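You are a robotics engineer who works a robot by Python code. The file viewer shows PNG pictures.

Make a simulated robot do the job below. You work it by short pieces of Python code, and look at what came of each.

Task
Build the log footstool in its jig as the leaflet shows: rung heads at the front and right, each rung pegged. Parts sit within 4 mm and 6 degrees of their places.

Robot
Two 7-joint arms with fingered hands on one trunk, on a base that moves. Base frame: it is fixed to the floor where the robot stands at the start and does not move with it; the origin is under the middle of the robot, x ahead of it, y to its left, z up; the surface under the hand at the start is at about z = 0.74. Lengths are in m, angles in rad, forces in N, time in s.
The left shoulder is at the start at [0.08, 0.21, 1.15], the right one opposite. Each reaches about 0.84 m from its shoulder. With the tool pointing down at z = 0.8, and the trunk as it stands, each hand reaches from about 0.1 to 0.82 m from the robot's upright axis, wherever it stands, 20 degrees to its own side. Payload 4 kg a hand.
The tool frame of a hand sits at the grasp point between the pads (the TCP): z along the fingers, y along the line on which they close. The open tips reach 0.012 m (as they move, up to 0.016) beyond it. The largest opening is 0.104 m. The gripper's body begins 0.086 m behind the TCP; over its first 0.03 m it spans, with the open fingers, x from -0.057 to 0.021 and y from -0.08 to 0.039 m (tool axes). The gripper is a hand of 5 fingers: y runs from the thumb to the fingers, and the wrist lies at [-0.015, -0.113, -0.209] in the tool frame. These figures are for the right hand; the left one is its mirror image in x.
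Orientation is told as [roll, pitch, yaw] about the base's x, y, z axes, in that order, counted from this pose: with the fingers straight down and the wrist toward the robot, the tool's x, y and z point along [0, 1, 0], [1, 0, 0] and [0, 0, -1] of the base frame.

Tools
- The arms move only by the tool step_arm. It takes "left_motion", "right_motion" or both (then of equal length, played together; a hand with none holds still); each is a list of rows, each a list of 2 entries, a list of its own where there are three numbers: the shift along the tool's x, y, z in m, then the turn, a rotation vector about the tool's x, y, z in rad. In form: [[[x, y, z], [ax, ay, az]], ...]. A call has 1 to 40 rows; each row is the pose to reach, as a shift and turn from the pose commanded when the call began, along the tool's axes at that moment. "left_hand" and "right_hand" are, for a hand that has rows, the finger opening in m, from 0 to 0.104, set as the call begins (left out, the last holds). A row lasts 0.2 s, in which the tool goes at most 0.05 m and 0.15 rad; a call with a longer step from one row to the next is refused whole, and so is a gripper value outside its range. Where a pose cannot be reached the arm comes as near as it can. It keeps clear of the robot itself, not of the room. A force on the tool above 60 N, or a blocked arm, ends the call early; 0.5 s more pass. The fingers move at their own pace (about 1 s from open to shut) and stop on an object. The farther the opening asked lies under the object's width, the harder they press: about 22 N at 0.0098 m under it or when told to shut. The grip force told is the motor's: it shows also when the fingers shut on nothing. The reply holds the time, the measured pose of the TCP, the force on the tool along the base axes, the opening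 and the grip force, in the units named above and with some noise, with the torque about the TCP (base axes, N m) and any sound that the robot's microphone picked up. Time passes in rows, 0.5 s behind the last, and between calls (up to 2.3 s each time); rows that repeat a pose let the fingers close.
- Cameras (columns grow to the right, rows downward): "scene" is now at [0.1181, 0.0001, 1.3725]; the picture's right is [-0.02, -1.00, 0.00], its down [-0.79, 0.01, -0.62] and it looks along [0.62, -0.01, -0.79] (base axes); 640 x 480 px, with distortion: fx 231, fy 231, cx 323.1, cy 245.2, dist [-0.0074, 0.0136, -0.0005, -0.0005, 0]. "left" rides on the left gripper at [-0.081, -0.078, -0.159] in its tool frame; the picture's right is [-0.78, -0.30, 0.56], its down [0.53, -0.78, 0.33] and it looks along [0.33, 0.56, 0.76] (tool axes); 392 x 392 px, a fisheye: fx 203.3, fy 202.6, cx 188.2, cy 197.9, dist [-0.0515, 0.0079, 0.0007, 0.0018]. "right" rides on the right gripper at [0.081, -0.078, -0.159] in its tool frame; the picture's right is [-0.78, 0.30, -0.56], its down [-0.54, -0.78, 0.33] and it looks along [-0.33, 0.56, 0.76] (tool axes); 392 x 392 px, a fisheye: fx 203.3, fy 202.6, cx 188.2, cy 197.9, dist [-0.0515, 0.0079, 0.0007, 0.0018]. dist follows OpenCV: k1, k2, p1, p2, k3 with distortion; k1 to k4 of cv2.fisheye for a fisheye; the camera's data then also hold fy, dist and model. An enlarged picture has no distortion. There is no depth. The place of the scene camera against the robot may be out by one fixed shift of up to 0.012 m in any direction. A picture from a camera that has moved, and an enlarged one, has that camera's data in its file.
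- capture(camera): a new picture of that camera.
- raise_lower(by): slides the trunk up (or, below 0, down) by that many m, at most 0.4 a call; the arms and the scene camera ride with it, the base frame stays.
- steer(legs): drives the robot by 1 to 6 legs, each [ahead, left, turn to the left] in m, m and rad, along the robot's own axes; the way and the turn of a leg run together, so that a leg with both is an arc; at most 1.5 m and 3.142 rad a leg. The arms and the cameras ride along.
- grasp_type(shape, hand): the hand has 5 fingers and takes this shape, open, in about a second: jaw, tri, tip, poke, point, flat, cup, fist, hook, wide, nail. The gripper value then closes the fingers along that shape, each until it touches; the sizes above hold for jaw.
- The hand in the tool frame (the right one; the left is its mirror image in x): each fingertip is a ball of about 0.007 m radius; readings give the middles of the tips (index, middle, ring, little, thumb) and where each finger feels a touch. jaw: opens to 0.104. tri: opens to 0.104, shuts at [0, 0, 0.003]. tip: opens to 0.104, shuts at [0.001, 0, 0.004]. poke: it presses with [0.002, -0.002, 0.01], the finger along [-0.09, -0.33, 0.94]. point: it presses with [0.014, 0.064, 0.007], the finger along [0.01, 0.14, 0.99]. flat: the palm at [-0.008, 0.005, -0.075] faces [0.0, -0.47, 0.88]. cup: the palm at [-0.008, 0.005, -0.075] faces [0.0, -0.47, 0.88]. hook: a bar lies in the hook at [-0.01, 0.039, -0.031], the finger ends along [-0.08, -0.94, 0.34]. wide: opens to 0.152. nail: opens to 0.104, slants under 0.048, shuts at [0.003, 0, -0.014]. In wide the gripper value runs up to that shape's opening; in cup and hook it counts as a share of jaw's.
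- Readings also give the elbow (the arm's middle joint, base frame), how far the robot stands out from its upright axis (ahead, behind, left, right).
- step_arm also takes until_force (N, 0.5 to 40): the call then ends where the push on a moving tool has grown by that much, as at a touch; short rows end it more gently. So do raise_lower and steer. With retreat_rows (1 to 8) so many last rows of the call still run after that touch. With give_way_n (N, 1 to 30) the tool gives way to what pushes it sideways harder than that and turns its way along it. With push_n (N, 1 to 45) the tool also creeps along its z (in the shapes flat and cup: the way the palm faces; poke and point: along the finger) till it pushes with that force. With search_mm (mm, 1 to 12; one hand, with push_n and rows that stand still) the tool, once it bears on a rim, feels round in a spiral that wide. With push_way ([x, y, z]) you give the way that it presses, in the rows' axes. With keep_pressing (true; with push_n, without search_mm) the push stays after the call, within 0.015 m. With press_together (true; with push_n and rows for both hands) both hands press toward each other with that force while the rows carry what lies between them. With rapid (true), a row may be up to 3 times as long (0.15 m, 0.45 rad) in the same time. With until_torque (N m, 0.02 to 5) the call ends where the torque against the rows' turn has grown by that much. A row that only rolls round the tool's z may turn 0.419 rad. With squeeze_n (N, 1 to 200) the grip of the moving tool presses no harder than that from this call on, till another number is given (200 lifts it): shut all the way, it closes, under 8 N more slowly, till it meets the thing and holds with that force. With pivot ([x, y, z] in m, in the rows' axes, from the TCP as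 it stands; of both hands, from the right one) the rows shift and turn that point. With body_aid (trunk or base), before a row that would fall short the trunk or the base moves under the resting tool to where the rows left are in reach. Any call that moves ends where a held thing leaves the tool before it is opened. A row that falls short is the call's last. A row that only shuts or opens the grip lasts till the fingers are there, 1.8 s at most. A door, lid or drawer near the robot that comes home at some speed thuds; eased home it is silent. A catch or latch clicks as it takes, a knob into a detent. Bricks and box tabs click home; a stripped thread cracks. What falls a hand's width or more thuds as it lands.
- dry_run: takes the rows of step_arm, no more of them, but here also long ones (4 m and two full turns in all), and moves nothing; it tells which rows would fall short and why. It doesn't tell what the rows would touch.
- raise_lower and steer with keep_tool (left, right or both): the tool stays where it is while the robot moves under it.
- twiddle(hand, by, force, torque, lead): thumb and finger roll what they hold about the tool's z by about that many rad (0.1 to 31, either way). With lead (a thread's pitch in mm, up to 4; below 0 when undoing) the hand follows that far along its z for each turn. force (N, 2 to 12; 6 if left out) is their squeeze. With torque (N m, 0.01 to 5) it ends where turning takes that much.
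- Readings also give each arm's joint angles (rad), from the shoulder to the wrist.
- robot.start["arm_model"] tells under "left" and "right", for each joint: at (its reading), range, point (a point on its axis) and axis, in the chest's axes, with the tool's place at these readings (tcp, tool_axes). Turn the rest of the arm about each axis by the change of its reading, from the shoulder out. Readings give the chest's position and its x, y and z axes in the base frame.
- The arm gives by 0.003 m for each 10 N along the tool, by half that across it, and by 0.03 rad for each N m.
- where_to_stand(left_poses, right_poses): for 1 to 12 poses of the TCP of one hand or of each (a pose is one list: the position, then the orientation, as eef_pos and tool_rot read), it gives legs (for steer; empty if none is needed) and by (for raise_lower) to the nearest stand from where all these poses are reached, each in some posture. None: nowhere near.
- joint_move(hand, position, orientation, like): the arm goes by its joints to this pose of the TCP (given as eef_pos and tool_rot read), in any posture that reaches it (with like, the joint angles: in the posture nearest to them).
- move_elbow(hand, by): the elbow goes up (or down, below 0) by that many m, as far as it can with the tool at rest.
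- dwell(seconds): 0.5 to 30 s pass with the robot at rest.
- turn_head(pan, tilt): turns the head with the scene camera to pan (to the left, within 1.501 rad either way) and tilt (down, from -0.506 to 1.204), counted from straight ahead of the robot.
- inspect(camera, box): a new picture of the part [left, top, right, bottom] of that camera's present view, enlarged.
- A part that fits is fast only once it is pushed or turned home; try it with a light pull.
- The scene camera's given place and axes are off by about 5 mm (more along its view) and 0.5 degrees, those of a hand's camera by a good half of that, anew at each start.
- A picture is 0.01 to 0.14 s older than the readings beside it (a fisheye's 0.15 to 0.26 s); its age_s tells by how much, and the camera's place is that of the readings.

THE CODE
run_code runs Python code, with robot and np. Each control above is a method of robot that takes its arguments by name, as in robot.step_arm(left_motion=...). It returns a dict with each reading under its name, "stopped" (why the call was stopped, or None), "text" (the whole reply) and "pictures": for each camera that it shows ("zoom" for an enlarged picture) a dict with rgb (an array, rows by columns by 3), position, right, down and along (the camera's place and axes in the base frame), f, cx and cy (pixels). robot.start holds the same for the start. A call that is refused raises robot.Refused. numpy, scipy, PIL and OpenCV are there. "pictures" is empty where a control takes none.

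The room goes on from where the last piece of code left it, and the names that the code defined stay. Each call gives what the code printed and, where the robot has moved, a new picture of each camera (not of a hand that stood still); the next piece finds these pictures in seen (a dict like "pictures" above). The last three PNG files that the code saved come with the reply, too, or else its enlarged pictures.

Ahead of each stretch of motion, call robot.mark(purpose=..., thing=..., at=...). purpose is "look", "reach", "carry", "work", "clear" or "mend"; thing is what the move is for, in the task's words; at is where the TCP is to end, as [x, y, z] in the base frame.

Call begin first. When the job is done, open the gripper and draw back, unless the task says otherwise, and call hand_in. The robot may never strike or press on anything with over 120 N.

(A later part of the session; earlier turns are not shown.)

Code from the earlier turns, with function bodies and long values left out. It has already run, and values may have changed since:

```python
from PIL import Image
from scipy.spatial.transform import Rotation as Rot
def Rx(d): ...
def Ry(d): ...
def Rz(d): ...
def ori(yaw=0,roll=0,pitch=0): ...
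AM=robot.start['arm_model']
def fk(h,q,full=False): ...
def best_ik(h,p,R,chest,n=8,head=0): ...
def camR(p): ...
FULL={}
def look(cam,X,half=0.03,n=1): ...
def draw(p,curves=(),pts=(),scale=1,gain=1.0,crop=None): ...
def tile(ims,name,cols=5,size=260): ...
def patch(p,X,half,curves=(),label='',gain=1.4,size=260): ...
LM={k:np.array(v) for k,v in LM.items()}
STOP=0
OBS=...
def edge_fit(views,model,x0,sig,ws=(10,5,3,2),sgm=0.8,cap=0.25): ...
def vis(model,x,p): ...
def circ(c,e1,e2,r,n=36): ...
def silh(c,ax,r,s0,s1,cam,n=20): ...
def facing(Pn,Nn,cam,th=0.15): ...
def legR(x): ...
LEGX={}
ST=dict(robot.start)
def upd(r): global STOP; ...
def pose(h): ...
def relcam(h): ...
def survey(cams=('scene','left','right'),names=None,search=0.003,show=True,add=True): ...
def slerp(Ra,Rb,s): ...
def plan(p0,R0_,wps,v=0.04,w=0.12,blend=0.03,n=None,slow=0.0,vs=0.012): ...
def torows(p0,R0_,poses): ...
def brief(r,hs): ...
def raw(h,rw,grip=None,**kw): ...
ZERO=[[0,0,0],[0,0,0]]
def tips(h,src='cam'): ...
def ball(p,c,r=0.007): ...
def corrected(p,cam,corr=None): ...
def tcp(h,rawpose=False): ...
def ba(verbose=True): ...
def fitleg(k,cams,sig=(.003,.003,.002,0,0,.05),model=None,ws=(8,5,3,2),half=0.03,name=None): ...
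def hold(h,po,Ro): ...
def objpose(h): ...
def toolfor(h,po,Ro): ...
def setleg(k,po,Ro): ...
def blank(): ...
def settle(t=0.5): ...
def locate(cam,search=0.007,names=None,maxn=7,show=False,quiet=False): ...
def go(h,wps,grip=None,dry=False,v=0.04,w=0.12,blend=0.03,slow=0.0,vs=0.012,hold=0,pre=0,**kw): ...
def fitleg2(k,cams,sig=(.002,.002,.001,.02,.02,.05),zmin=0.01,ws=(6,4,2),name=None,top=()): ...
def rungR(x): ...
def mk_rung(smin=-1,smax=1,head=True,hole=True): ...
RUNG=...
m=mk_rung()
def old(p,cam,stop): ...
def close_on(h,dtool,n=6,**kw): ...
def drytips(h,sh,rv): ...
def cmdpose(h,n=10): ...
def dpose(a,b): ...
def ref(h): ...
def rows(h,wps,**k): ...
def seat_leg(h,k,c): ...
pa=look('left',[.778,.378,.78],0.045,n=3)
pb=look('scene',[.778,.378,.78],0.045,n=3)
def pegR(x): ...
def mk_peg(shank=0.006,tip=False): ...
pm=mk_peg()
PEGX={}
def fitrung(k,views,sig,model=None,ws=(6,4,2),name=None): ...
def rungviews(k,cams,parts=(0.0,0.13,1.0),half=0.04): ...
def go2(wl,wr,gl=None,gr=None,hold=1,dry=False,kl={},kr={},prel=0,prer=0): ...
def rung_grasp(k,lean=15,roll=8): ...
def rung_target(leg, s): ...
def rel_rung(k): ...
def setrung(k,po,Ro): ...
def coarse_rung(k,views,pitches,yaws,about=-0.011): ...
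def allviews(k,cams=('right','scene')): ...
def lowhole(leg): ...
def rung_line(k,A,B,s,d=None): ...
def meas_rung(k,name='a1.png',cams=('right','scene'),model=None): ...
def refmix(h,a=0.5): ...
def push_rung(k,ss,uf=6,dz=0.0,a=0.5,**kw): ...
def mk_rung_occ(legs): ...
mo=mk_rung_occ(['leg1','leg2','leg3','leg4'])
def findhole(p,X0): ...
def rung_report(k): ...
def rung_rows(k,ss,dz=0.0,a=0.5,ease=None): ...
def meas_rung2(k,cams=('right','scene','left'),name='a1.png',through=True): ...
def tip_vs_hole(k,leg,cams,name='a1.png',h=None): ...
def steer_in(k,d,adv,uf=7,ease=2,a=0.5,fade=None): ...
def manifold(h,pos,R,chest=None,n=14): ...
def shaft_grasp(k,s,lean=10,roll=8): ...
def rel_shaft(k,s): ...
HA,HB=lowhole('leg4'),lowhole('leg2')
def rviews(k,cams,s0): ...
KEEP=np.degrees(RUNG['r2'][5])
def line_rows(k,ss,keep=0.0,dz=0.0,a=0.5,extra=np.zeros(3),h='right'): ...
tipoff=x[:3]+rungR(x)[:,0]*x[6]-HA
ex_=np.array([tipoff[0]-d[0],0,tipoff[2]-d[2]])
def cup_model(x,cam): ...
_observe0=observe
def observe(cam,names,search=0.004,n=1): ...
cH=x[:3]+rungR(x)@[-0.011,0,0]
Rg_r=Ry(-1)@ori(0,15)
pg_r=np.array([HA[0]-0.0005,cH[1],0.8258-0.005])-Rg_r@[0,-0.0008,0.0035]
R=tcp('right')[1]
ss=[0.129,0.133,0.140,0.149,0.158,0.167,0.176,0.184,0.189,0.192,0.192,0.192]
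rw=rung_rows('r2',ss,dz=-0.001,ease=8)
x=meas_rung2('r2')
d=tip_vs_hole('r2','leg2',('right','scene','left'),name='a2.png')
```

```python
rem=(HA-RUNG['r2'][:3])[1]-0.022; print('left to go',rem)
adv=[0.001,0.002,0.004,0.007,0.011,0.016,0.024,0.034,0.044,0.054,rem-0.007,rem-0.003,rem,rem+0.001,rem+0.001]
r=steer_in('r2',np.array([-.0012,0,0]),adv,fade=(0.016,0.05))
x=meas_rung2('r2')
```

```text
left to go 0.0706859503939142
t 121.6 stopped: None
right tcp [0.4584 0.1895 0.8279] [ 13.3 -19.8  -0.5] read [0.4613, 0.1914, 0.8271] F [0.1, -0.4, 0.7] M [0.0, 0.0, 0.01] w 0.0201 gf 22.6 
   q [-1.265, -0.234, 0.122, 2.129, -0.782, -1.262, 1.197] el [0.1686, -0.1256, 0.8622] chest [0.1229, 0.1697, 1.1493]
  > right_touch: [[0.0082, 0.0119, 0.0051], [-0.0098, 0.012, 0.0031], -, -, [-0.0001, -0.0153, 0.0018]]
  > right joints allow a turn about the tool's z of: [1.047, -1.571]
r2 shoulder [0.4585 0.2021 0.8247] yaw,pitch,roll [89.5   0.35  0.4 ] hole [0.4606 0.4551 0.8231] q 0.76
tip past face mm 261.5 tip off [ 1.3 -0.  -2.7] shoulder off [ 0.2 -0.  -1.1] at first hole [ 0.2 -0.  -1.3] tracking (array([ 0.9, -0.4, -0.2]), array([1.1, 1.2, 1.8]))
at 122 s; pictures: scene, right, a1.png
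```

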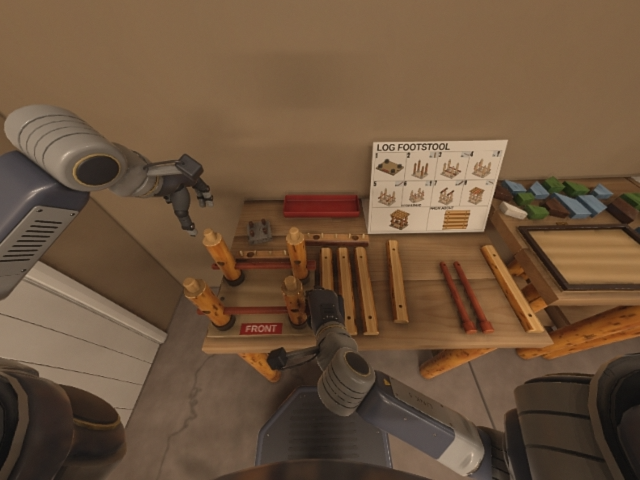

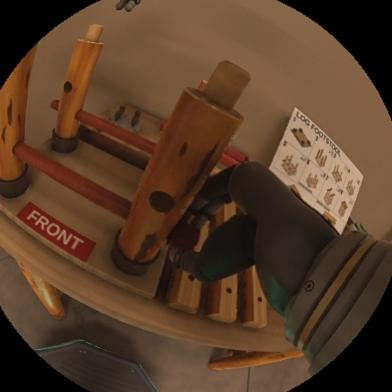

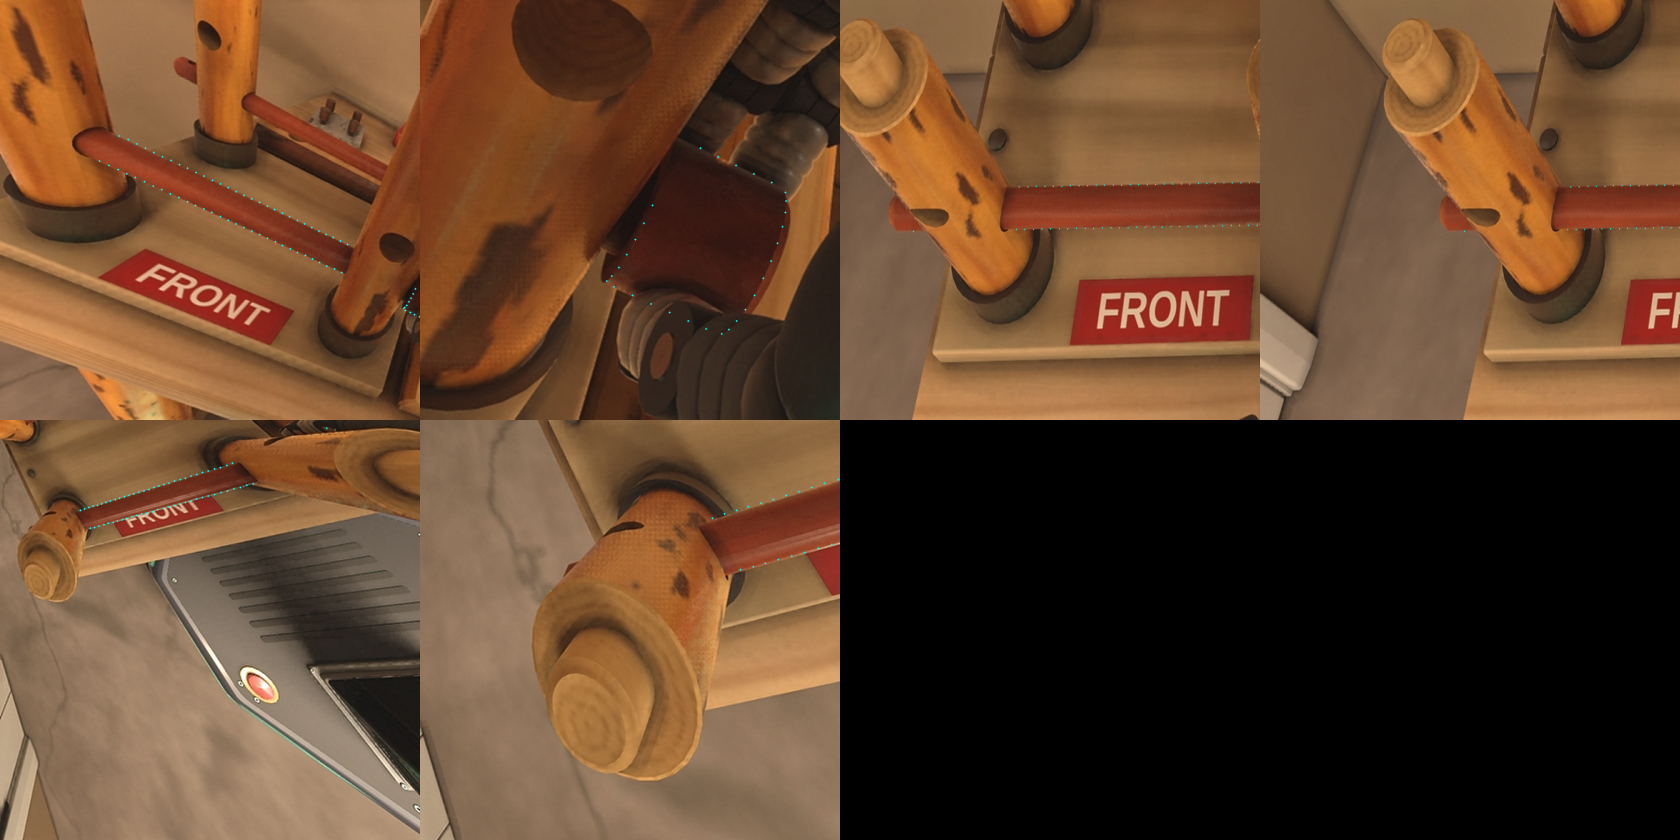

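```python
R=tcp('right')[1]; st=lambda d:[list(map(float,R.T@np.array(d))),[0,0,0]]
r=raw('right',[st([0,0.001,0]),st([0,0.002,0]),st([0,0.002,0])],until_force=5)
x=meas_rung2('r2',cams=('right','scene'),name=None)
x=fitleg2('leg4',('scene',),sig=(.0005,.0005,.0003,.01,.01,.03),zmin=0.035,top=('scene',))
x=fitleg2('leg2',('scene',),sig=(.0005,.0005,.0003,.01,.01,.03),zmin=0.035,top=('scene',))
def chk(h,poses,chest,head=0):
    for k,(p,R) in poses.items():
        q,e,mg,el=best_ik(h,np.array(p),R,chest,5,head); print('  ',k,q.round(2),round(e,4),round(mg,2),el.round(2))
PP={'pFL':([.753,.398,.785],ori(-20,-22)),'pBL':([.795,.409,.785],ori(-20,-22)),'FL':([.459,.456,.845],ori(0,-22)),'FLup':([.459,.48,.89],ori(0,-22)),'BL':([.591,.456,.845],ori(0,-22))}
for ch in ([.06,.29,1.15],[.08,.29,1.15]):
    print(ch); chk('left',PP,ch)
PR={'r4':([.46,-.27,.758],ori(-90,12)),'R0':([.255,.2255,.874],ori(-90,14)),'R1':([.426,.2255,.874],ori(-90,14)),'L0':([.255,.425,.874],ori(-90,14)),'L1':([.426,.425,.874],ori(-90,14))}
for ch in ([-.06,.42,1.15],[-.06,.42,1.25],[-.06,.3,1.25]):
    print(ch); chk('right',PR,ch)
blank()
```

```text
t 122.4 stopped: None
right tcp [0.46   0.1921 0.8279] [ 13.4 -19.9  -0.5] read [0.461, 0.1925, 0.8273] F [0.2, -2.5, 0.3] M [0.04, -0.02, -0.01] w 0.0201 gf 21.7 
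   q [-1.265, -0.223, 0.12, 2.122, -0.782, -1.265, 1.194] el [0.173, -0.1237, 0.8612] chest [0.1229, 0.1694, 1.1493]
  > right_touch: [[0.0084, 0.0119, 0.005], [-0.0093, 0.0125, 0.0034], -, -, [-0.0016, -0.0148, 0.0018]]
  > right joints allow a turn about the tool's z of: [3.665, -1.571]
r2 shoulder [0.4595 0.2046 0.825 ] yaw,pitch,roll [89.87  0.16  0.37] hole [0.4601 0.4576 0.8243] q 0.78
tip past face mm 264.0 tip off [ 0.6 -0.  -1.6] shoulder off [ 1.2 -0.  -0.8] at first hole [ 1.2 -0.  -0.9] tracking (array([ 0.6, -1.3,  0.1]), array([0.8, 1.1, 0.1]))
leg4 [0.4587 0.226  0.7588] tilt [-0.12 -0.07] yaw 0.2 q 0.81
leg2 [0.4594 0.4255 0.7569] tilt [0.   0.05] yaw -0.3 q 0.8
[0.06, 0.29, 1.15]
   pFL [ 0.25  1.07 -0.83  0.52  1.27 -0.92 -0.31] 0.0 0.49 [0.38 0.58 0.99]
   pBL [ 0.05  1.39 -0.06  0.03  0.86 -0.81 -0.74] 0.038 0.0 [0.42 0.52 1.05]
   FL [ 0.62 -0.02 -0.38  2.17  0.44 -1.55  0.02] 0.0 0.39 [0.11 0.49 0.85]
   FLup [ 1.15  0.22 -0.88  2.22  0.62 -1.69  0.18] 0.0 0.32 [0.15 0.55 0.86]
   BL [ 0.72  0.48 -0.75  1.71  0.58 -1.35  0.3 ] 0.0 0.66 [0.22 0.59 0.88]
[0.08, 0.29, 1.15]
   pFL [ 0.22  0.93 -0.51  0.7   0.94 -1.03 -0.28] 0.0 0.66 [0.38 0.56 0.96]
   pBL [ 0.15  1.18 -0.8   0.24  1.41 -0.9  -0.5 ] 0.0 0.2 [0.42 0.55 1.02]
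   FL [ 0.31 -0.09 -0.05  2.23  0.46 -1.55  0.  ] 0.0 0.33 [0.11 0.49 0.85]
   FLup [ 1.08  0.11 -0.73  2.28  0.58 -1.75  0.1 ] 0.0 0.26 [0.16 0.52 0.85]
   BL [ 0.76  0.42 -0.75  1.79  0.56 -1.38  0.28] 0.0 0.63 [0.23 0.58 0.87]
[-0.06, 0.42, 1.15]
   r4 [ 0.5   1.05  1.    0.58 -1.11 -0.79  0.79] 0.0 0.55 [0.25 0.1  0.99]
   R0 [-1.84  0.38  1.35  2.23 -1.25 -2.01  1.41] 0.0045 0.0 [-0.03  0.31  0.87]
   R1 [-1.2   1.06  1.38  1.66 -1.6  -1.35  1.3 ] 0.0 0.66 [0.09 0.46 1.  ]
   L0 [-0.34  1.71 -1.99  1.64  1.72 -1.83 -2.71] 0.0 0.18 [0.3  0.29 1.2 ]
   L1 [-1.32  1.21  1.29  1.15 -1.81 -1.6   1.86] 0.0 0.41 [0.07 0.48 1.04]
[-0.06, 0.42, 1.25]
   r4 [ 0.78  1.1   0.56  0.03 -1.27 -0.55  1.41] 0.0615 0.0 [0.21 0.03 1.1 ]
   R0 [-0.34 -0.14 -0.27  2.04 -0.77 -2.01  1.97] 0.0019 0.0 [-0.04  0.18  0.96]
   R1 [-0.64  0.38  0.37  1.52 -0.84 -1.77  1.73] 0.0 0.24 [0.09 0.27 0.96]
   L0 [-1.79  0.57  1.03  1.5  -1.18 -2.    2.15] 0.0 0.01 [-0.03  0.35  0.99]
   L1 [-1.27  1.    1.25  1.   -1.61 -1.54  2.03] 0.0 0.47 [0.07 0.45 1.08]
[-0.06, 0.3, 1.25]
   r4 [ 0.13  0.84  1.27  0.77 -1.26 -0.64  0.98] 0.0 0.74 [0.24 0.08 1.04]
   R0 [ 1.08 -0.81 -1.45  1.76 -1.49 -1.58  1.9 ] 0.0 0.34 [-0.1   0.27  1.05]
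   R1 [-1.28  1.31  1.89  1.27  0.99  1.06 -1.21] 0.0 0.58 [0.08 0.37 1.18]
   L0 [-1.72  1.1   1.44  0.96 -1.73 -1.71  2.41] 0.0 0.15 [-0.04  0.35  1.11]
   L1 [-0.95  1.17  0.28  0.2  -0.83 -1.75  2.55] 0.0 0.17 [0.17 0.31 1.12]
at 122 s; pictures: scene, a1.png
```

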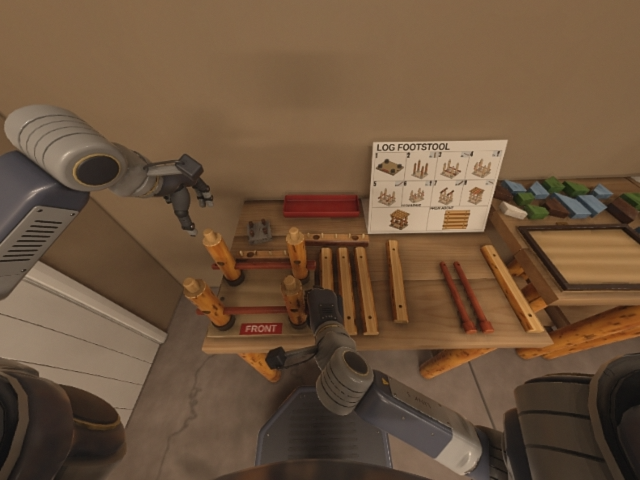

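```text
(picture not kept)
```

```python
p0,Rn=tcp('right')
robot.mark(purpose='clear',thing='long rung',at=[0.46,-0.11,0.91])
r=raw('right',[ZERO],grip=0.044)
WP=[(p0+[-0.005,-0.04,0.022],Rn),(np.array([0.46,-0.11,0.91]),ori(45,0))]
go('right',WP,dry=True)
r=go('right',WP,blend=0.025)
robot.mark(purpose='reach',thing='peg',at=[0.753,0.398,0.785])
r=upd(robot.grasp_type(shape='tip',hand='left')); print(r['left_fingertips'])
r=upd(robot.steer(legs=[[-0.04,0.12,0.0]])); brief(r,['left','right']); print(r['robot x, y, heading'])
```

```text
t 123.9 stopped: None
right tcp [0.4601 0.1931 0.8279] [ 13.4 -19.9  -0.4] read [0.4616, 0.1936, 0.827] F [0.2, 0.2, -0.5] M [0.03, -0.02, -0.01] w 0.044 gf 0.1 
   q [-1.265, -0.225, 0.119, 2.121, -0.782, -1.264, 1.196] el [0.173, -0.1237, 0.8612] chest [0.1234, 0.1703, 1.1491]
  > right joints allow a turn about the tool's z of: [3.665, -1.571]
11 rows; every row is in reach
t 126.6 stopped: None
right tcp [ 0.4593 -0.1134  0.9115] [-0.1 -0.3 45.1] read [0.4601, -0.1127, 0.9097] F [0.8, 0.7, -0.5] M [0.0, 0.01, 0.0] w 0.044 gf 0.1 
   q [-1.388, -0.929, 1.805, 2.152, 1.443, -1.515, -0.513] el [0.1378, -0.272, 0.9649] chest [0.1228, 0.1691, 1.1506]
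  > right joints allow a turn about the tool's z of: [1.396, -1.222]
[[-0.0002, 0.0585, 0.0012], [0.0104, -0.0032, -0.0425], [0.0239, -0.0075, -0.055], [0.0368, -0.0083, -0.0622], [-0.0003, -0.0594, 0.0021]]
t 129.2 stopped: None
left tcp [0.5535 0.5435 1.0218] [ 0.3  0.6 -0.3] read [0.5533, 0.5452, 1.0205] F [0.0, 1.1, 0.6] M [0.03, -0.01, 0.0] w 0.0977 gf 0.2 
   q [1.094, 1.389, -1.094, 1.981, 1.122, -1.621, 0.71] el [0.2805, 0.7672, 1.0855] chest [0.0817, 0.2908, 1.1499]
right tcp [0.4181 0.0082 0.9106] [-0.  -0.1 44.8] read [0.4192, 0.0096, 0.9106] F [0.2, 1.0, -1.0] M [-0.02, -0.02, 0.02] w 0.044 gf 0.1 
   q [-1.391, -0.93, 1.803, 2.15, 1.44, -1.515, -0.508] el [0.0981, -0.1533, 0.9685] chest [0.0817, 0.2908, 1.1499]
[0.0826, 0.2878, -0.004]
at 129 s; pictures: scene, right, left
```

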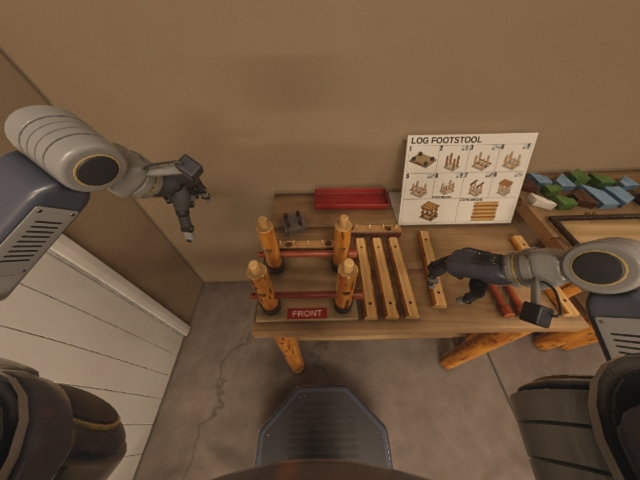

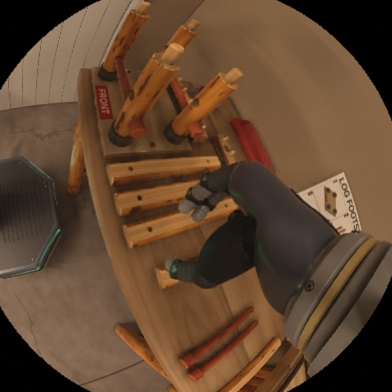

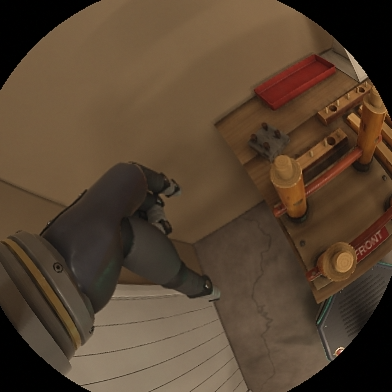

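```python
locate('scene',maxn=9);locate('left',show=True,maxn=9);locate('right')
ims=[]
for k in ('r1','r2'):
    x=RUNG[k]; H=x[:3]+rungR(x)@[x[10],0,0.009]
    for cam in ('scene','left'):
        p=look(cam,H,0.025,n=3); ims.append(draw(p,[vis(mo,x,p)],scale=1.5,gain=1.5))
tile(ims,'a1.png',4,450)
```

```text
located scene ['cFR', 'cFL', 's1f', 's2f', 's3f', 'cBL', 's4f', 'b1R', 'b1L'] [-0.5  0.1 -0.5] [-0.6 -1.1  0.2] err [0.16 0.12 0.15 0.08 0.07 0.07 0.06 0.07 0.1 ]
  located left ['cBL', 'cBR', 'b1R', 'b2L'] [-1.9  1.7 -0.4] [-6.2 -5.   1.1] err [0.27 0.26 0.46 0.27]
    tcp [0.5508 0.543  1.0198] minus given [-1.2  0.8 -0.5] minus read [-2.5 -2.2 -0.7] rot-read [-6.3 -6.1  3.7]
  located right ['s3f', 's2f', 's1f', 'cFR', 'cBR', 's3b', 's1b'] [-0.2  1.1 -1.9] [-0.4 -1.4 -1.3] err [0.07 0.12 0.17 0.54 0.07 0.22 0.12]
    tcp [0.4191 0.008  0.9097] minus given [-0.   0.9 -1.7] minus read [-0.1 -1.6 -0.9] rot-read [ 2.1 -0.3 -0.7]
at 138 s; pictures: a2.png, a1.png
```

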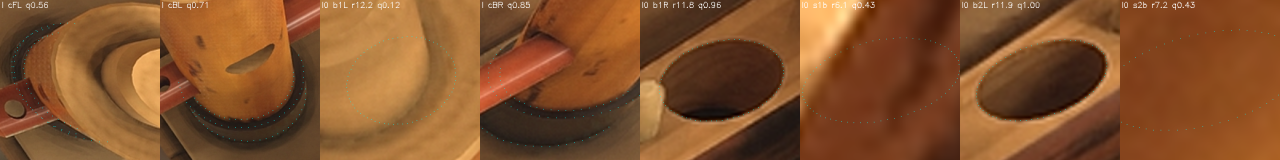

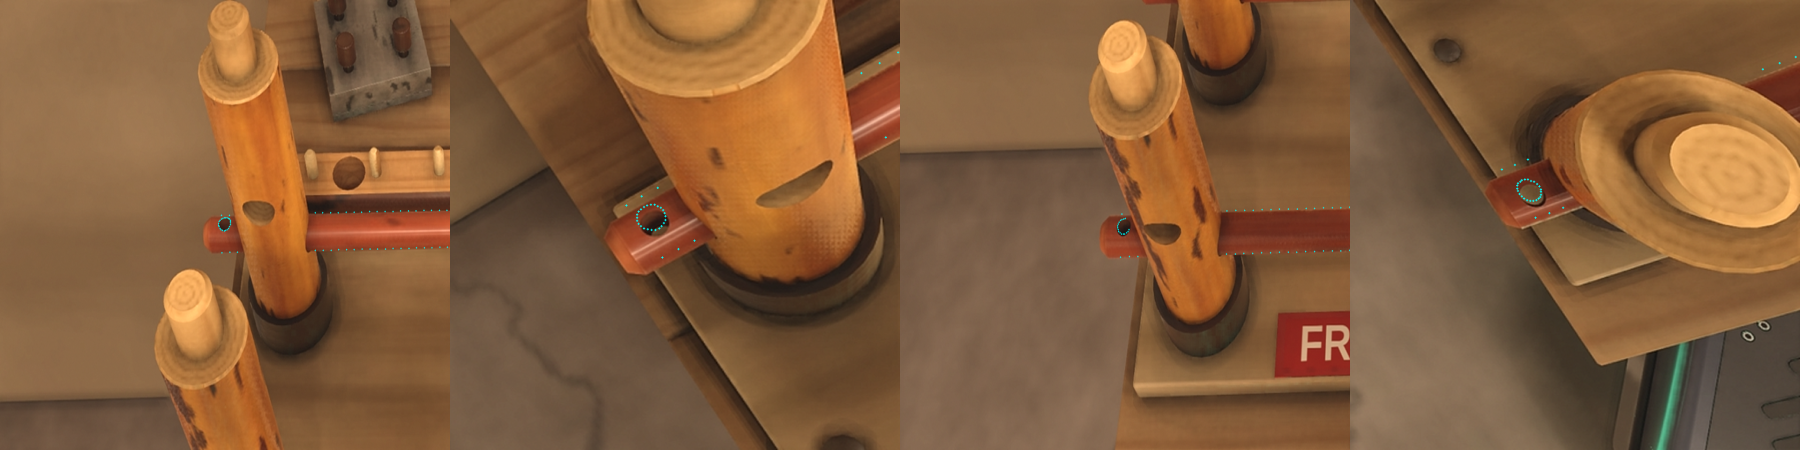

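```python
OBS[:]=[o for o in OBS if o['stop']!=STOP]
FULL.clear()
a_=robot.capture(camera='left'); print(a_['text'], a_['pictures']['left']['position'])
locate('scene',maxn=9);locate('left',show=True,maxn=9)
p=look('scene',[[.40,-.42,.75],[.9,.47,.75],[.40,.47,.75],[.9,-.42,.75]],0.01); Image.fromarray(draw(p,[vis(m,RUNG[k],p) for k in ('r3','r4')],scale=2,gain=1.3)).save('a1.png')
```

```text
taken [0.4753 0.4605 1.1796]
  located scene ['cFR', 'cFL', 's1f', 's2f', 's3f', 'cBL', 's4f', 'b1R', 'b1L'] [-0.5  0.1 -0.5] [-0.6 -1.   0.2] err [0.19 0.11 0.16 0.08 0.07 0.08 0.06 0.07 0.09]
  located left ['cBL', 'cBR', 'b1R', 'b2L'] [-1.2 -0.6  0.5] [ 0.2 -5.8 -1.9] err [0.03 0.11 0.16 0.04]
    tcp [0.5518 0.5415 1.0213] minus given [-0.1 -0.7  1. ] minus read [-1.5 -3.7  0.8] rot-read [ 0.2 -7.   0.7]
at 145 s; pictures: a2.png, a1.png
```

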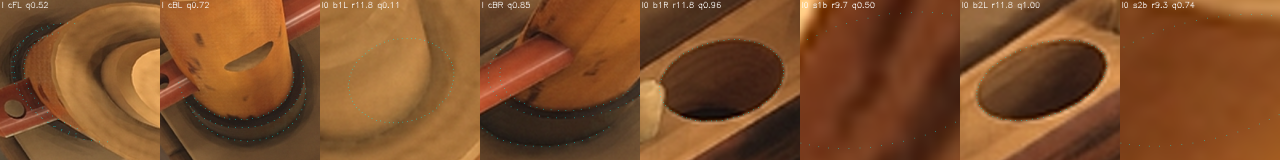

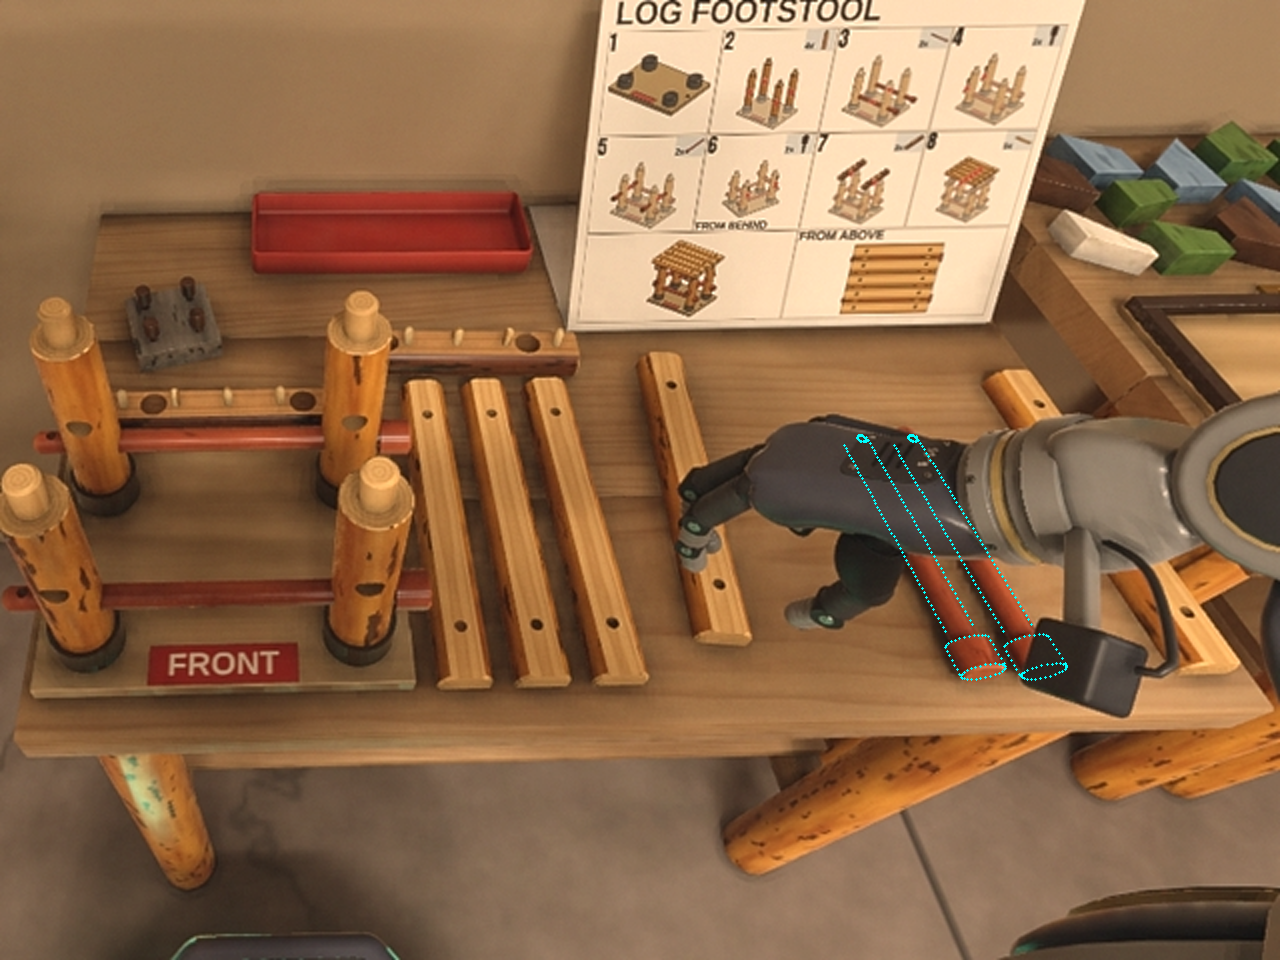

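```python
def fit_end(k,cams,name=None,sig=(.0004,.001,.0003,0,0,.1),n=3):
    x=RUNG[k]; H=x[:3]+rungR(x)@[x[10],0,0.004]
    vs=[v for v in [look(c_,H,0.022,n=n) for c_ in cams] if v is not None]
    occ=mk_rung_occ(list(LEGX))
    def mm(y,cam):
        Pn,T,Wm=occ(y,cam); ex,ey,ez=rungR(y).T; Wm=Wm*((Pn-y[:3])@ex>y[6]-0.13)
        a=silh(y[:3],ex,y[7],y[6]-0.016,y[6]-0.004,cam,8); b=circ(y[:3]+ex*y[6],ey,ez,y[7]-0.003,20); fb=np.maximum(facing(b[0],b[2]+ex,cam,0.1),0)
        return np.vstack([Pn,a[0],b[0]]),np.vstack([T,a[1],b[1]]),np.r_[Wm,a[2],fb*0.0]
    y,q=edge_fit(vs,mm,x,list(sig)+[0]*6,ws=(6,4,2)); RUNG[k]=y; Hh=y[:3]+rungR(y)@[y[10],0,0.009]
    print(k,'hole top',Hh,'roll',np.degrees(y[5]).round(1),'q',q)
    if name: tile([draw(p,[vis(mm,y,p)],scale=2,gain=1.5) for p in vs],name,len(vs),560)
    return Hh
RUNG['r1'][:5]=[.5905,.2036,.8252,np.radians(90.1),0]; RUNG['r2'][:5]=[.4586,.2040,.8252,np.radians(89.8),0]; RUNG['r2'][10]=RUNG['r1'][10]; RUNG['r2'][6]=RUNG['r1'][6]
H1=fit_end('r1',('scene',)); H2=fit_end('r2',('scene',))
H1=fit_end('r1',('scene','left'),'a1.png'); H2=fit_end('r2',('scene','left'),'a2.png')
vs=[look('scene',[.78,.382,.78],0.045,n=3),pa,pb]
for k in PEGX:
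    x,q=edge_fit(vs,pm,PEGX[k],[.002,.002,.002,.03,.03,.0003,.001,.0003,0],ws=(5,3,2)); PEGX[k]=x; print(k,x,q)
p=look('scene',tcp('left')[0]+[0,0,0.03],0.07,n=2); Image.fromarray(draw(p,[ball(p,c) for c in tips('left')],scale=1.5,gain=1.6)).save('a3.png')
```

```text
r1 hole top [0.5905 0.4567 0.8342] roll 2.1 q 0.79
r2 hole top [0.459  0.4575 0.8341] roll -2.5 q 0.8
r1 hole top [0.5901 0.4568 0.8344] roll 0.3 q 0.83
r2 hole top [0.4589 0.4575 0.8342] roll -1.1 q 0.78
pFL [ 0.7531  0.398   0.7733 -0.0063 -0.0264  0.0068  0.0159  0.0048  0.025 ] 0.88
pBL [ 0.7955  0.409   0.7733  0.0157 -0.0158  0.0068  0.0159  0.0048  0.025 ] 0.87
pFR [ 0.7658  0.3565  0.7712  0.0581 -0.0089  0.0071  0.0156  0.0057  0.025 ] 0.82
pBR [ 0.8065  0.3664  0.7735  0.0024 -0.0093  0.0068  0.0155  0.0043  0.025 ] 0.85
at 152 s; pictures: a1.png, a2.png, a3.png
```

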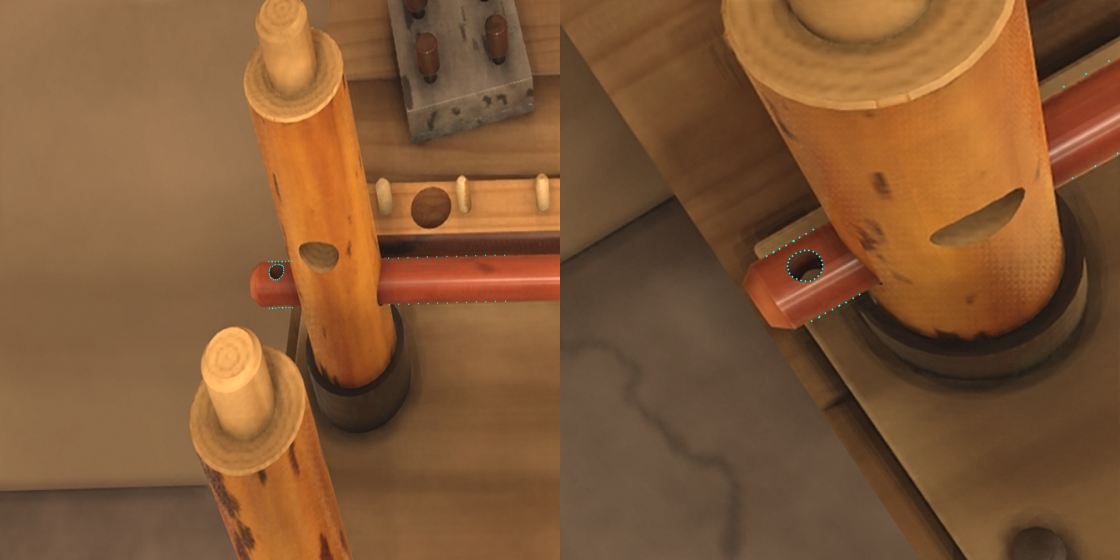

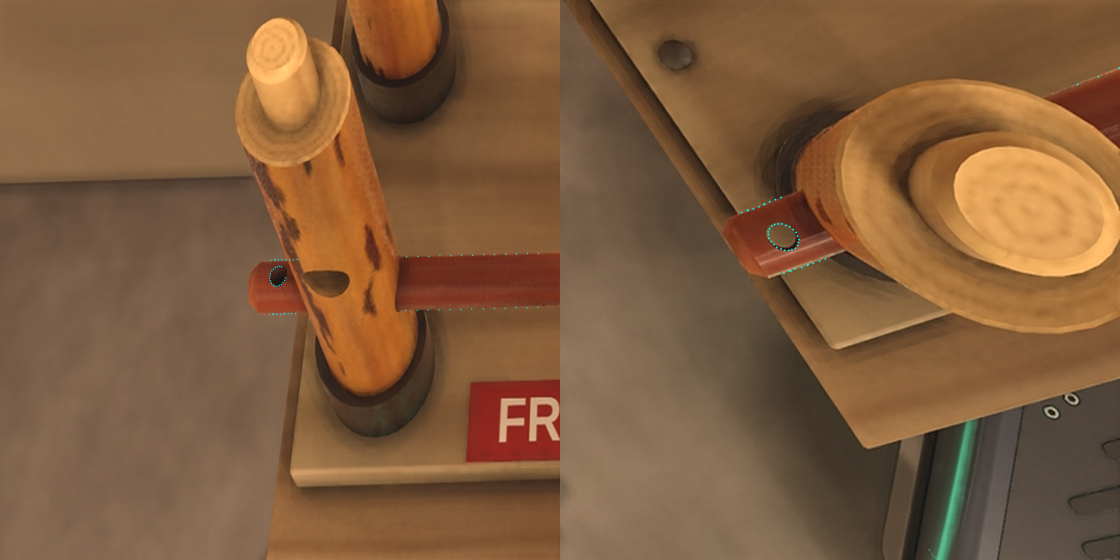

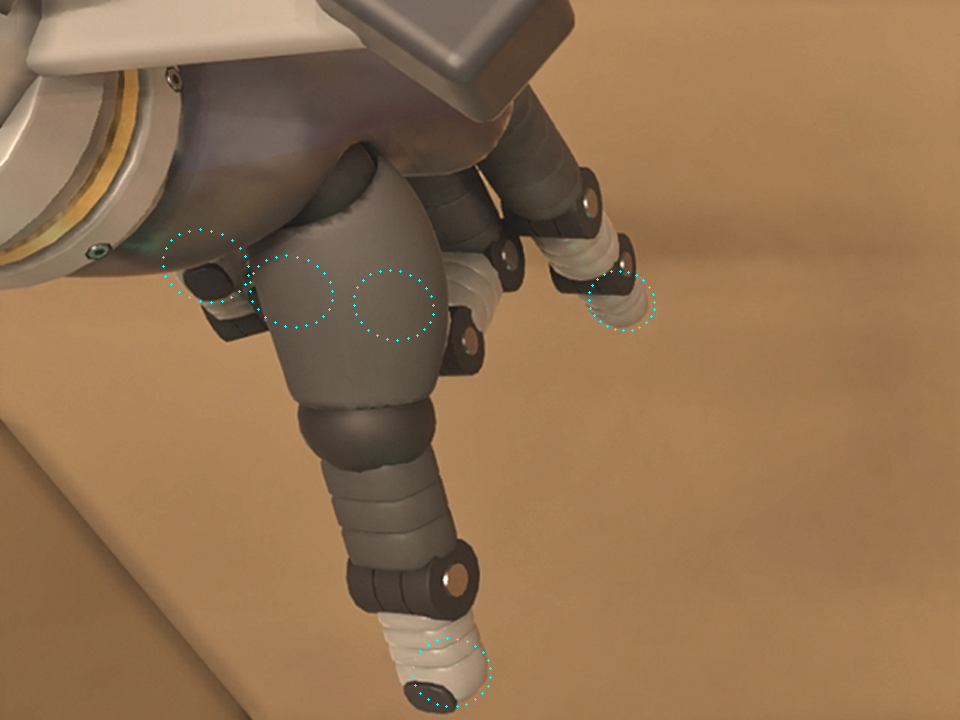

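```python
def hand_caps(h,op,shape):
    t=op/2+0.007; C=[]
    def add(n,a,b,r): C.append((n,np.array(a,float),np.array(b,float),r))
    for x in (0.003,-0.017,-0.037): add('palm',[x,0.018,-0.085],[x*0.6-0.006,-0.06,-0.145],0.021)
    add('cuff',[-.015,-.065,-.145],[-.015,-.113,-.209],0.04); add('wrist',[-.015,-.113,-.209],[-.015,-.113,-.209],0.062)
    add('cam',[.084,-.083,-.166],[.084,-.083,-.166],0.032); add('bracket',[.084,-.083,-.166],[0,-.09,-.175],0.014)
    add('thenar',[-.003,-.04,-.095],[0,-.035-t*0.25,-.055],0.019); add('thumb',[0,-.033-t*0.35,-.045],[0,-t-0.007,-.017],0.0105); add('thumbtip',[0,-t-0.007,-.017],[0,-t,.003],0.008)
    ext={'tip':[0.0],'tri':[.0085,-.0085],'jaw':[.006,-.011,-.028,-.043]}[shape]; base=[.012,-.009,-.028,-.045]
    for i,xb in enumerate(base):
        if i<len(ext):
            x=ext[i]; dz=-0.018 if i==3 else 0; k=max(0.0,(0.059-t)/0.05); dip=[x,t+0.007+0.011*k,-0.014+0.007*k+dz]; pip=[(x+xb)/2,t+0.006+0.024*k,-.036+0.006*k+dz*0.7]
            add('finger%d'%i,[xb,.025,-.075],pip,0.0095); add('finger%d'%i,pip,dip,0.0085); add('tip%d'%i,dip,[x,t,.004+dz],0.0075)
        else:
            up=-0.007*(i-1); add('curl%d'%i,[xb,.025,-.075],[xb,.028,-.034+up],0.0095); add('curl%d'%i,[xb,.028,-.034+up],[xb*0.9,.003,-.028+up],0.0085); add('curl%d'%i,[xb*0.9,.003,-.028+up],[xb*0.85,-.006,-.045+up*1.4],0.0075)
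    s=np.array([1 if h=='right' else -1,1,1]); return [(n,a*s,b*s,r) for n,a,b,r in C]
def cylpts(a,b,r,ds=0.005,cap=True):
    a,b=np.array(a,float),np.array(b,float); L=np.linalg.norm(b-a); ax=(b-a)/L; e1=np.cross(ax,[.3,.5,.8]); e1/=np.linalg.norm(e1); e2=np.cross(ax,e1); n=max(int(2*np.pi*r/ds),8)
    out=[circ(a+ax*s,e1,e2,r,n)[0] for s in np.linspace(0,L,max(int(L/ds),2))]
    return np.vstack(out+[circ(c,e1,e2,r*0.5,8)[0] for c in (a,b)])
def boxpts(lo,hi,ds=0.006):
    g=np.meshgrid(*[np.linspace(l,u,max(int((u-l)/ds),2)) for l,u in zip(lo,hi)]); P_=np.stack([a.ravel() for a in g],1); return P_[((P_==lo)|(P_==hi)).any(1)]
OB={}
def rebuild():
    for k,x in LEGX.items(): OB[k]=np.vstack([cylpts(x[:3],x[:3]+[0,0,.187],.022),cylpts(x[:3]+[0,0,.187],x[:3]+[0,0,.2155],.0106)])
    for k,x in RUNG.items(): ex=rungR(x)[:,0]; OB[k]=np.vstack([cylpts(x[:3],x[:3]+ex*x[6],.009,0.004),cylpts(x[:3]-ex*.024,x[:3],.014,0.004)])
    for k,x in PEGX.items(): OB[k]=cylpts(x[:3]-[0,0,.005],x[:3]+[0,0,.016],.007,0.003)
rebuild()
OB['bear1']=boxpts([.652,.216,.742],[.686,.436,.787]); OB['bear2']=boxpts([.718,.003,.742],[.752,.223,.787]); OB['block']=boxpts([.738,.342,.742],[.82,.423,.766]); OB['tray']=boxpts([.86,.02,.742],[.95,.33,.775],0.01)
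OB['table']=boxpts([.398,-.43,.735],[.97,.472,.7414],0.012); OB['wall']=boxpts([.975,-.3,.74],[.98,.8,1.3],0.02)
def segd(Pn,a,b):
    d=b-a; t=np.clip((Pn-a)@d/(d@d+1e-12),0,1); return np.linalg.norm(Pn-a-np.outer(t,d),axis=1)
def clearance(h,poses,op,shape,skip=(),arm=True,top=5,chest=None):
    res={}; q=np.array(ST[h+'_joint angles']); chest=np.array(ST['chest position']) if chest is None else np.array(chest); caps=hand_caps(h,op,shape); lim=np.array(AM[h]['range'])
    for i,(p,R) in enumerate(poses):
        cs=[(n,p+R@a,p+R@b,r) for n,a,b,r in caps]
        if arm:
            for k in range(25):
                p_,Rt,pts,axs=fk(h,q,True); e=np.r_[p-chest-p_,0.3*Rot.from_matrix(R@Rt.T).as_rotvec()]
                if np.linalg.norm(e)<2e-4: break
                J=np.r_[np.cross(axs,p_-pts).T,0.3*axs.T]; dq=J.T@np.linalg.solve(J@J.T+3e-4*np.eye(6),e); q=np.clip(q+dq*min(1,0.3/np.abs(dq).max()),lim[:,0],lim[:,1])
            cs+=[('forearm',pts[3]+chest,pts[5]+chest,0.052),('upperarm',pts[1]+chest,pts[3]+chest,0.06)]
        for k,Pn in OB.items():
            if k in skip: continue
            for n,a,b,r in cs:
                d=segd(Pn,a,b).min()-r
                if d<res.get(k,(9,))[0]: res[k]=(d,n,i)
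    print('clear:',[(k,round(float(d*1000)),n,i) for k,(d,n,i) in sorted(res.items(),key=lambda a:a[1][0])[:top]],'of',len(poses), ('q',q.round(2),'el',(pts[3]+chest).round(2)) if arm else '')
def peg_grasp(k,yaw,lean,h='left',up=0.0095):
    x=PEGX[k]; R=ori(yaw,-lean if h=='left' else lean); return x[:3]+[0,0,up]-R@[0,-0.0007,0.0033],R
for k in PEGX: PEGX[k][5:8]=[.0069,.016,.0032]
pg,Rg=peg_grasp('pFL',-25,20); p0,Rn=tcp('left')
WP=[(np.array([.70,.50,.96]),slerp(Rn,Rg,0.7)),(pg+[0,0.004,0.07],Rg),(pg+[0,0,0.024],Rg)]
clearance('left',plan(p0,Rn,WP+[(pg,Rg)]),0.028,'tip',skip=('pFL',),top=7)
go('left',WP+[(pg,Rg)],dry=True)
Rp=ori(0,-20)
for H in (H2,H1): clearance('left',[(H+[0,0,0.0095]-Rp@[0,-0.0007,0.0033],Rp)],0.026,'tip',arm=False)
blank()
```

```text
clear: [('block', 9, 'tip0', 12), ('pBL', 9, 'finger0', 12), ('pBR', 12, 'finger0', 12), ('pFR', 18, 'tip0', 12), ('leg1', 32, 'cam', 12), ('table', 33, 'tip0', 12), ('bear1', 37, 'thumb', 12)] of 13 ('q', array([ 0.34,  1.08, -1.07,  0.64,  1.42, -0.91, -0.32]), 'el', array([0.4, 0.6, 1. ]))
13 rows; every row is in reach
clear: [('leg2', 8, 'thumbtip', 0), ('r2', 10, 'thumbtip', 0), ('leg1', 63, 'finger0', 0), ('r1', 82, 'finger0', 0), ('table', 94, 'tip0', 0)] of 1 
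clear: [('leg1', 8, 'thumbtip', 0), ('r1', 10, 'thumbtip', 0), ('leg2', 39, 'cam', 0), ('bear1', 65, 'tip0', 0), ('r2', 90, 'thenar', 0)] of 1
at 154 s; pictures: scene, a1.png
```

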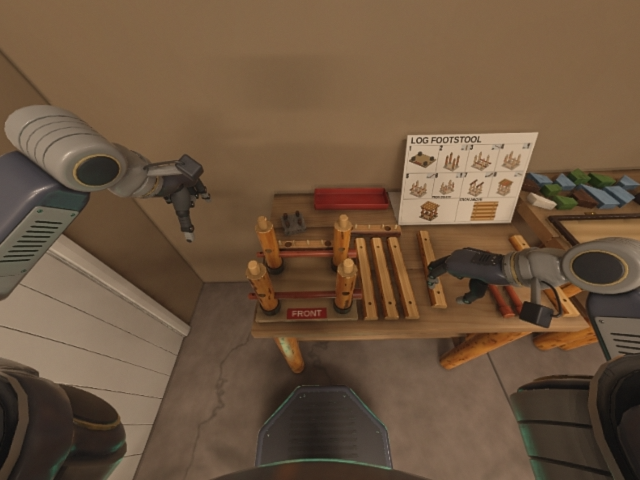

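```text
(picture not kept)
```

```python
robot.mark(purpose='reach',thing='peg',at=pg.tolist())
r=go('left',WP,grip=0.028,blend=0.025,hold=2)
locate('left',show=True);locate('scene',quiet=True); print(r['left_fingertips'])
def tipring(h,p): return [ball(p,c) for c in tips(h)[[0,4]]]
pl=look('left',PEGX['pFL'][:3]+[0.015,-0.01,0.015],0.045,n=2); ps=look('scene',PEGX['pFL'][:3]+[0,0,0.02],0.04,n=2)
tile([draw(p,[vis(pm,x,p) for x in PEGX.values()]+tipring('left',p),scale=2,gain=1.6) for p in (pl,ps)],'a1.png',2,800)
```

```text
t 157.8 stopped: None
left tcp [0.7518 0.4027 0.8064] [-20.2   0.6 -25. ] read [0.7525, 0.4031, 0.8074] F [-0.1, 0.0, 0.6] M [0.0, 0.04, 0.01] w 0.027 gf 0.1 
   q [0.393, 1.1, -1.077, 0.735, 1.391, -0.963, -0.243] el [0.3989, 0.6183, 1.0043] chest [0.0852, 0.2885, 1.1505]
  > left joints allow a turn about the tool's z of: [0.524, -1.571]
  located left ['b1L', 'cBL', 'b1R', 's1b', 's2b'] [ 0.4 -3.3  1.8] [ 1.2 -1.9 -1.9] err [0.07 0.08 0.09 0.04 0.06]
    tcp [0.7524 0.3995 0.8083] minus given [ 0.7 -3.2  1.9] minus read [-0.1 -3.6  0.9] rot-read [-0.2 -1.4  1.2]
[[0.0002, 0.0205, 0.0038], [0.0092, -0.0035, -0.0472], [0.0239, -0.0075, -0.055], [0.0368, -0.0083, -0.0622], [0.0001, -0.0215, 0.0023]]
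at 158 s; pictures: scene, left, a2.png, a1.png
```

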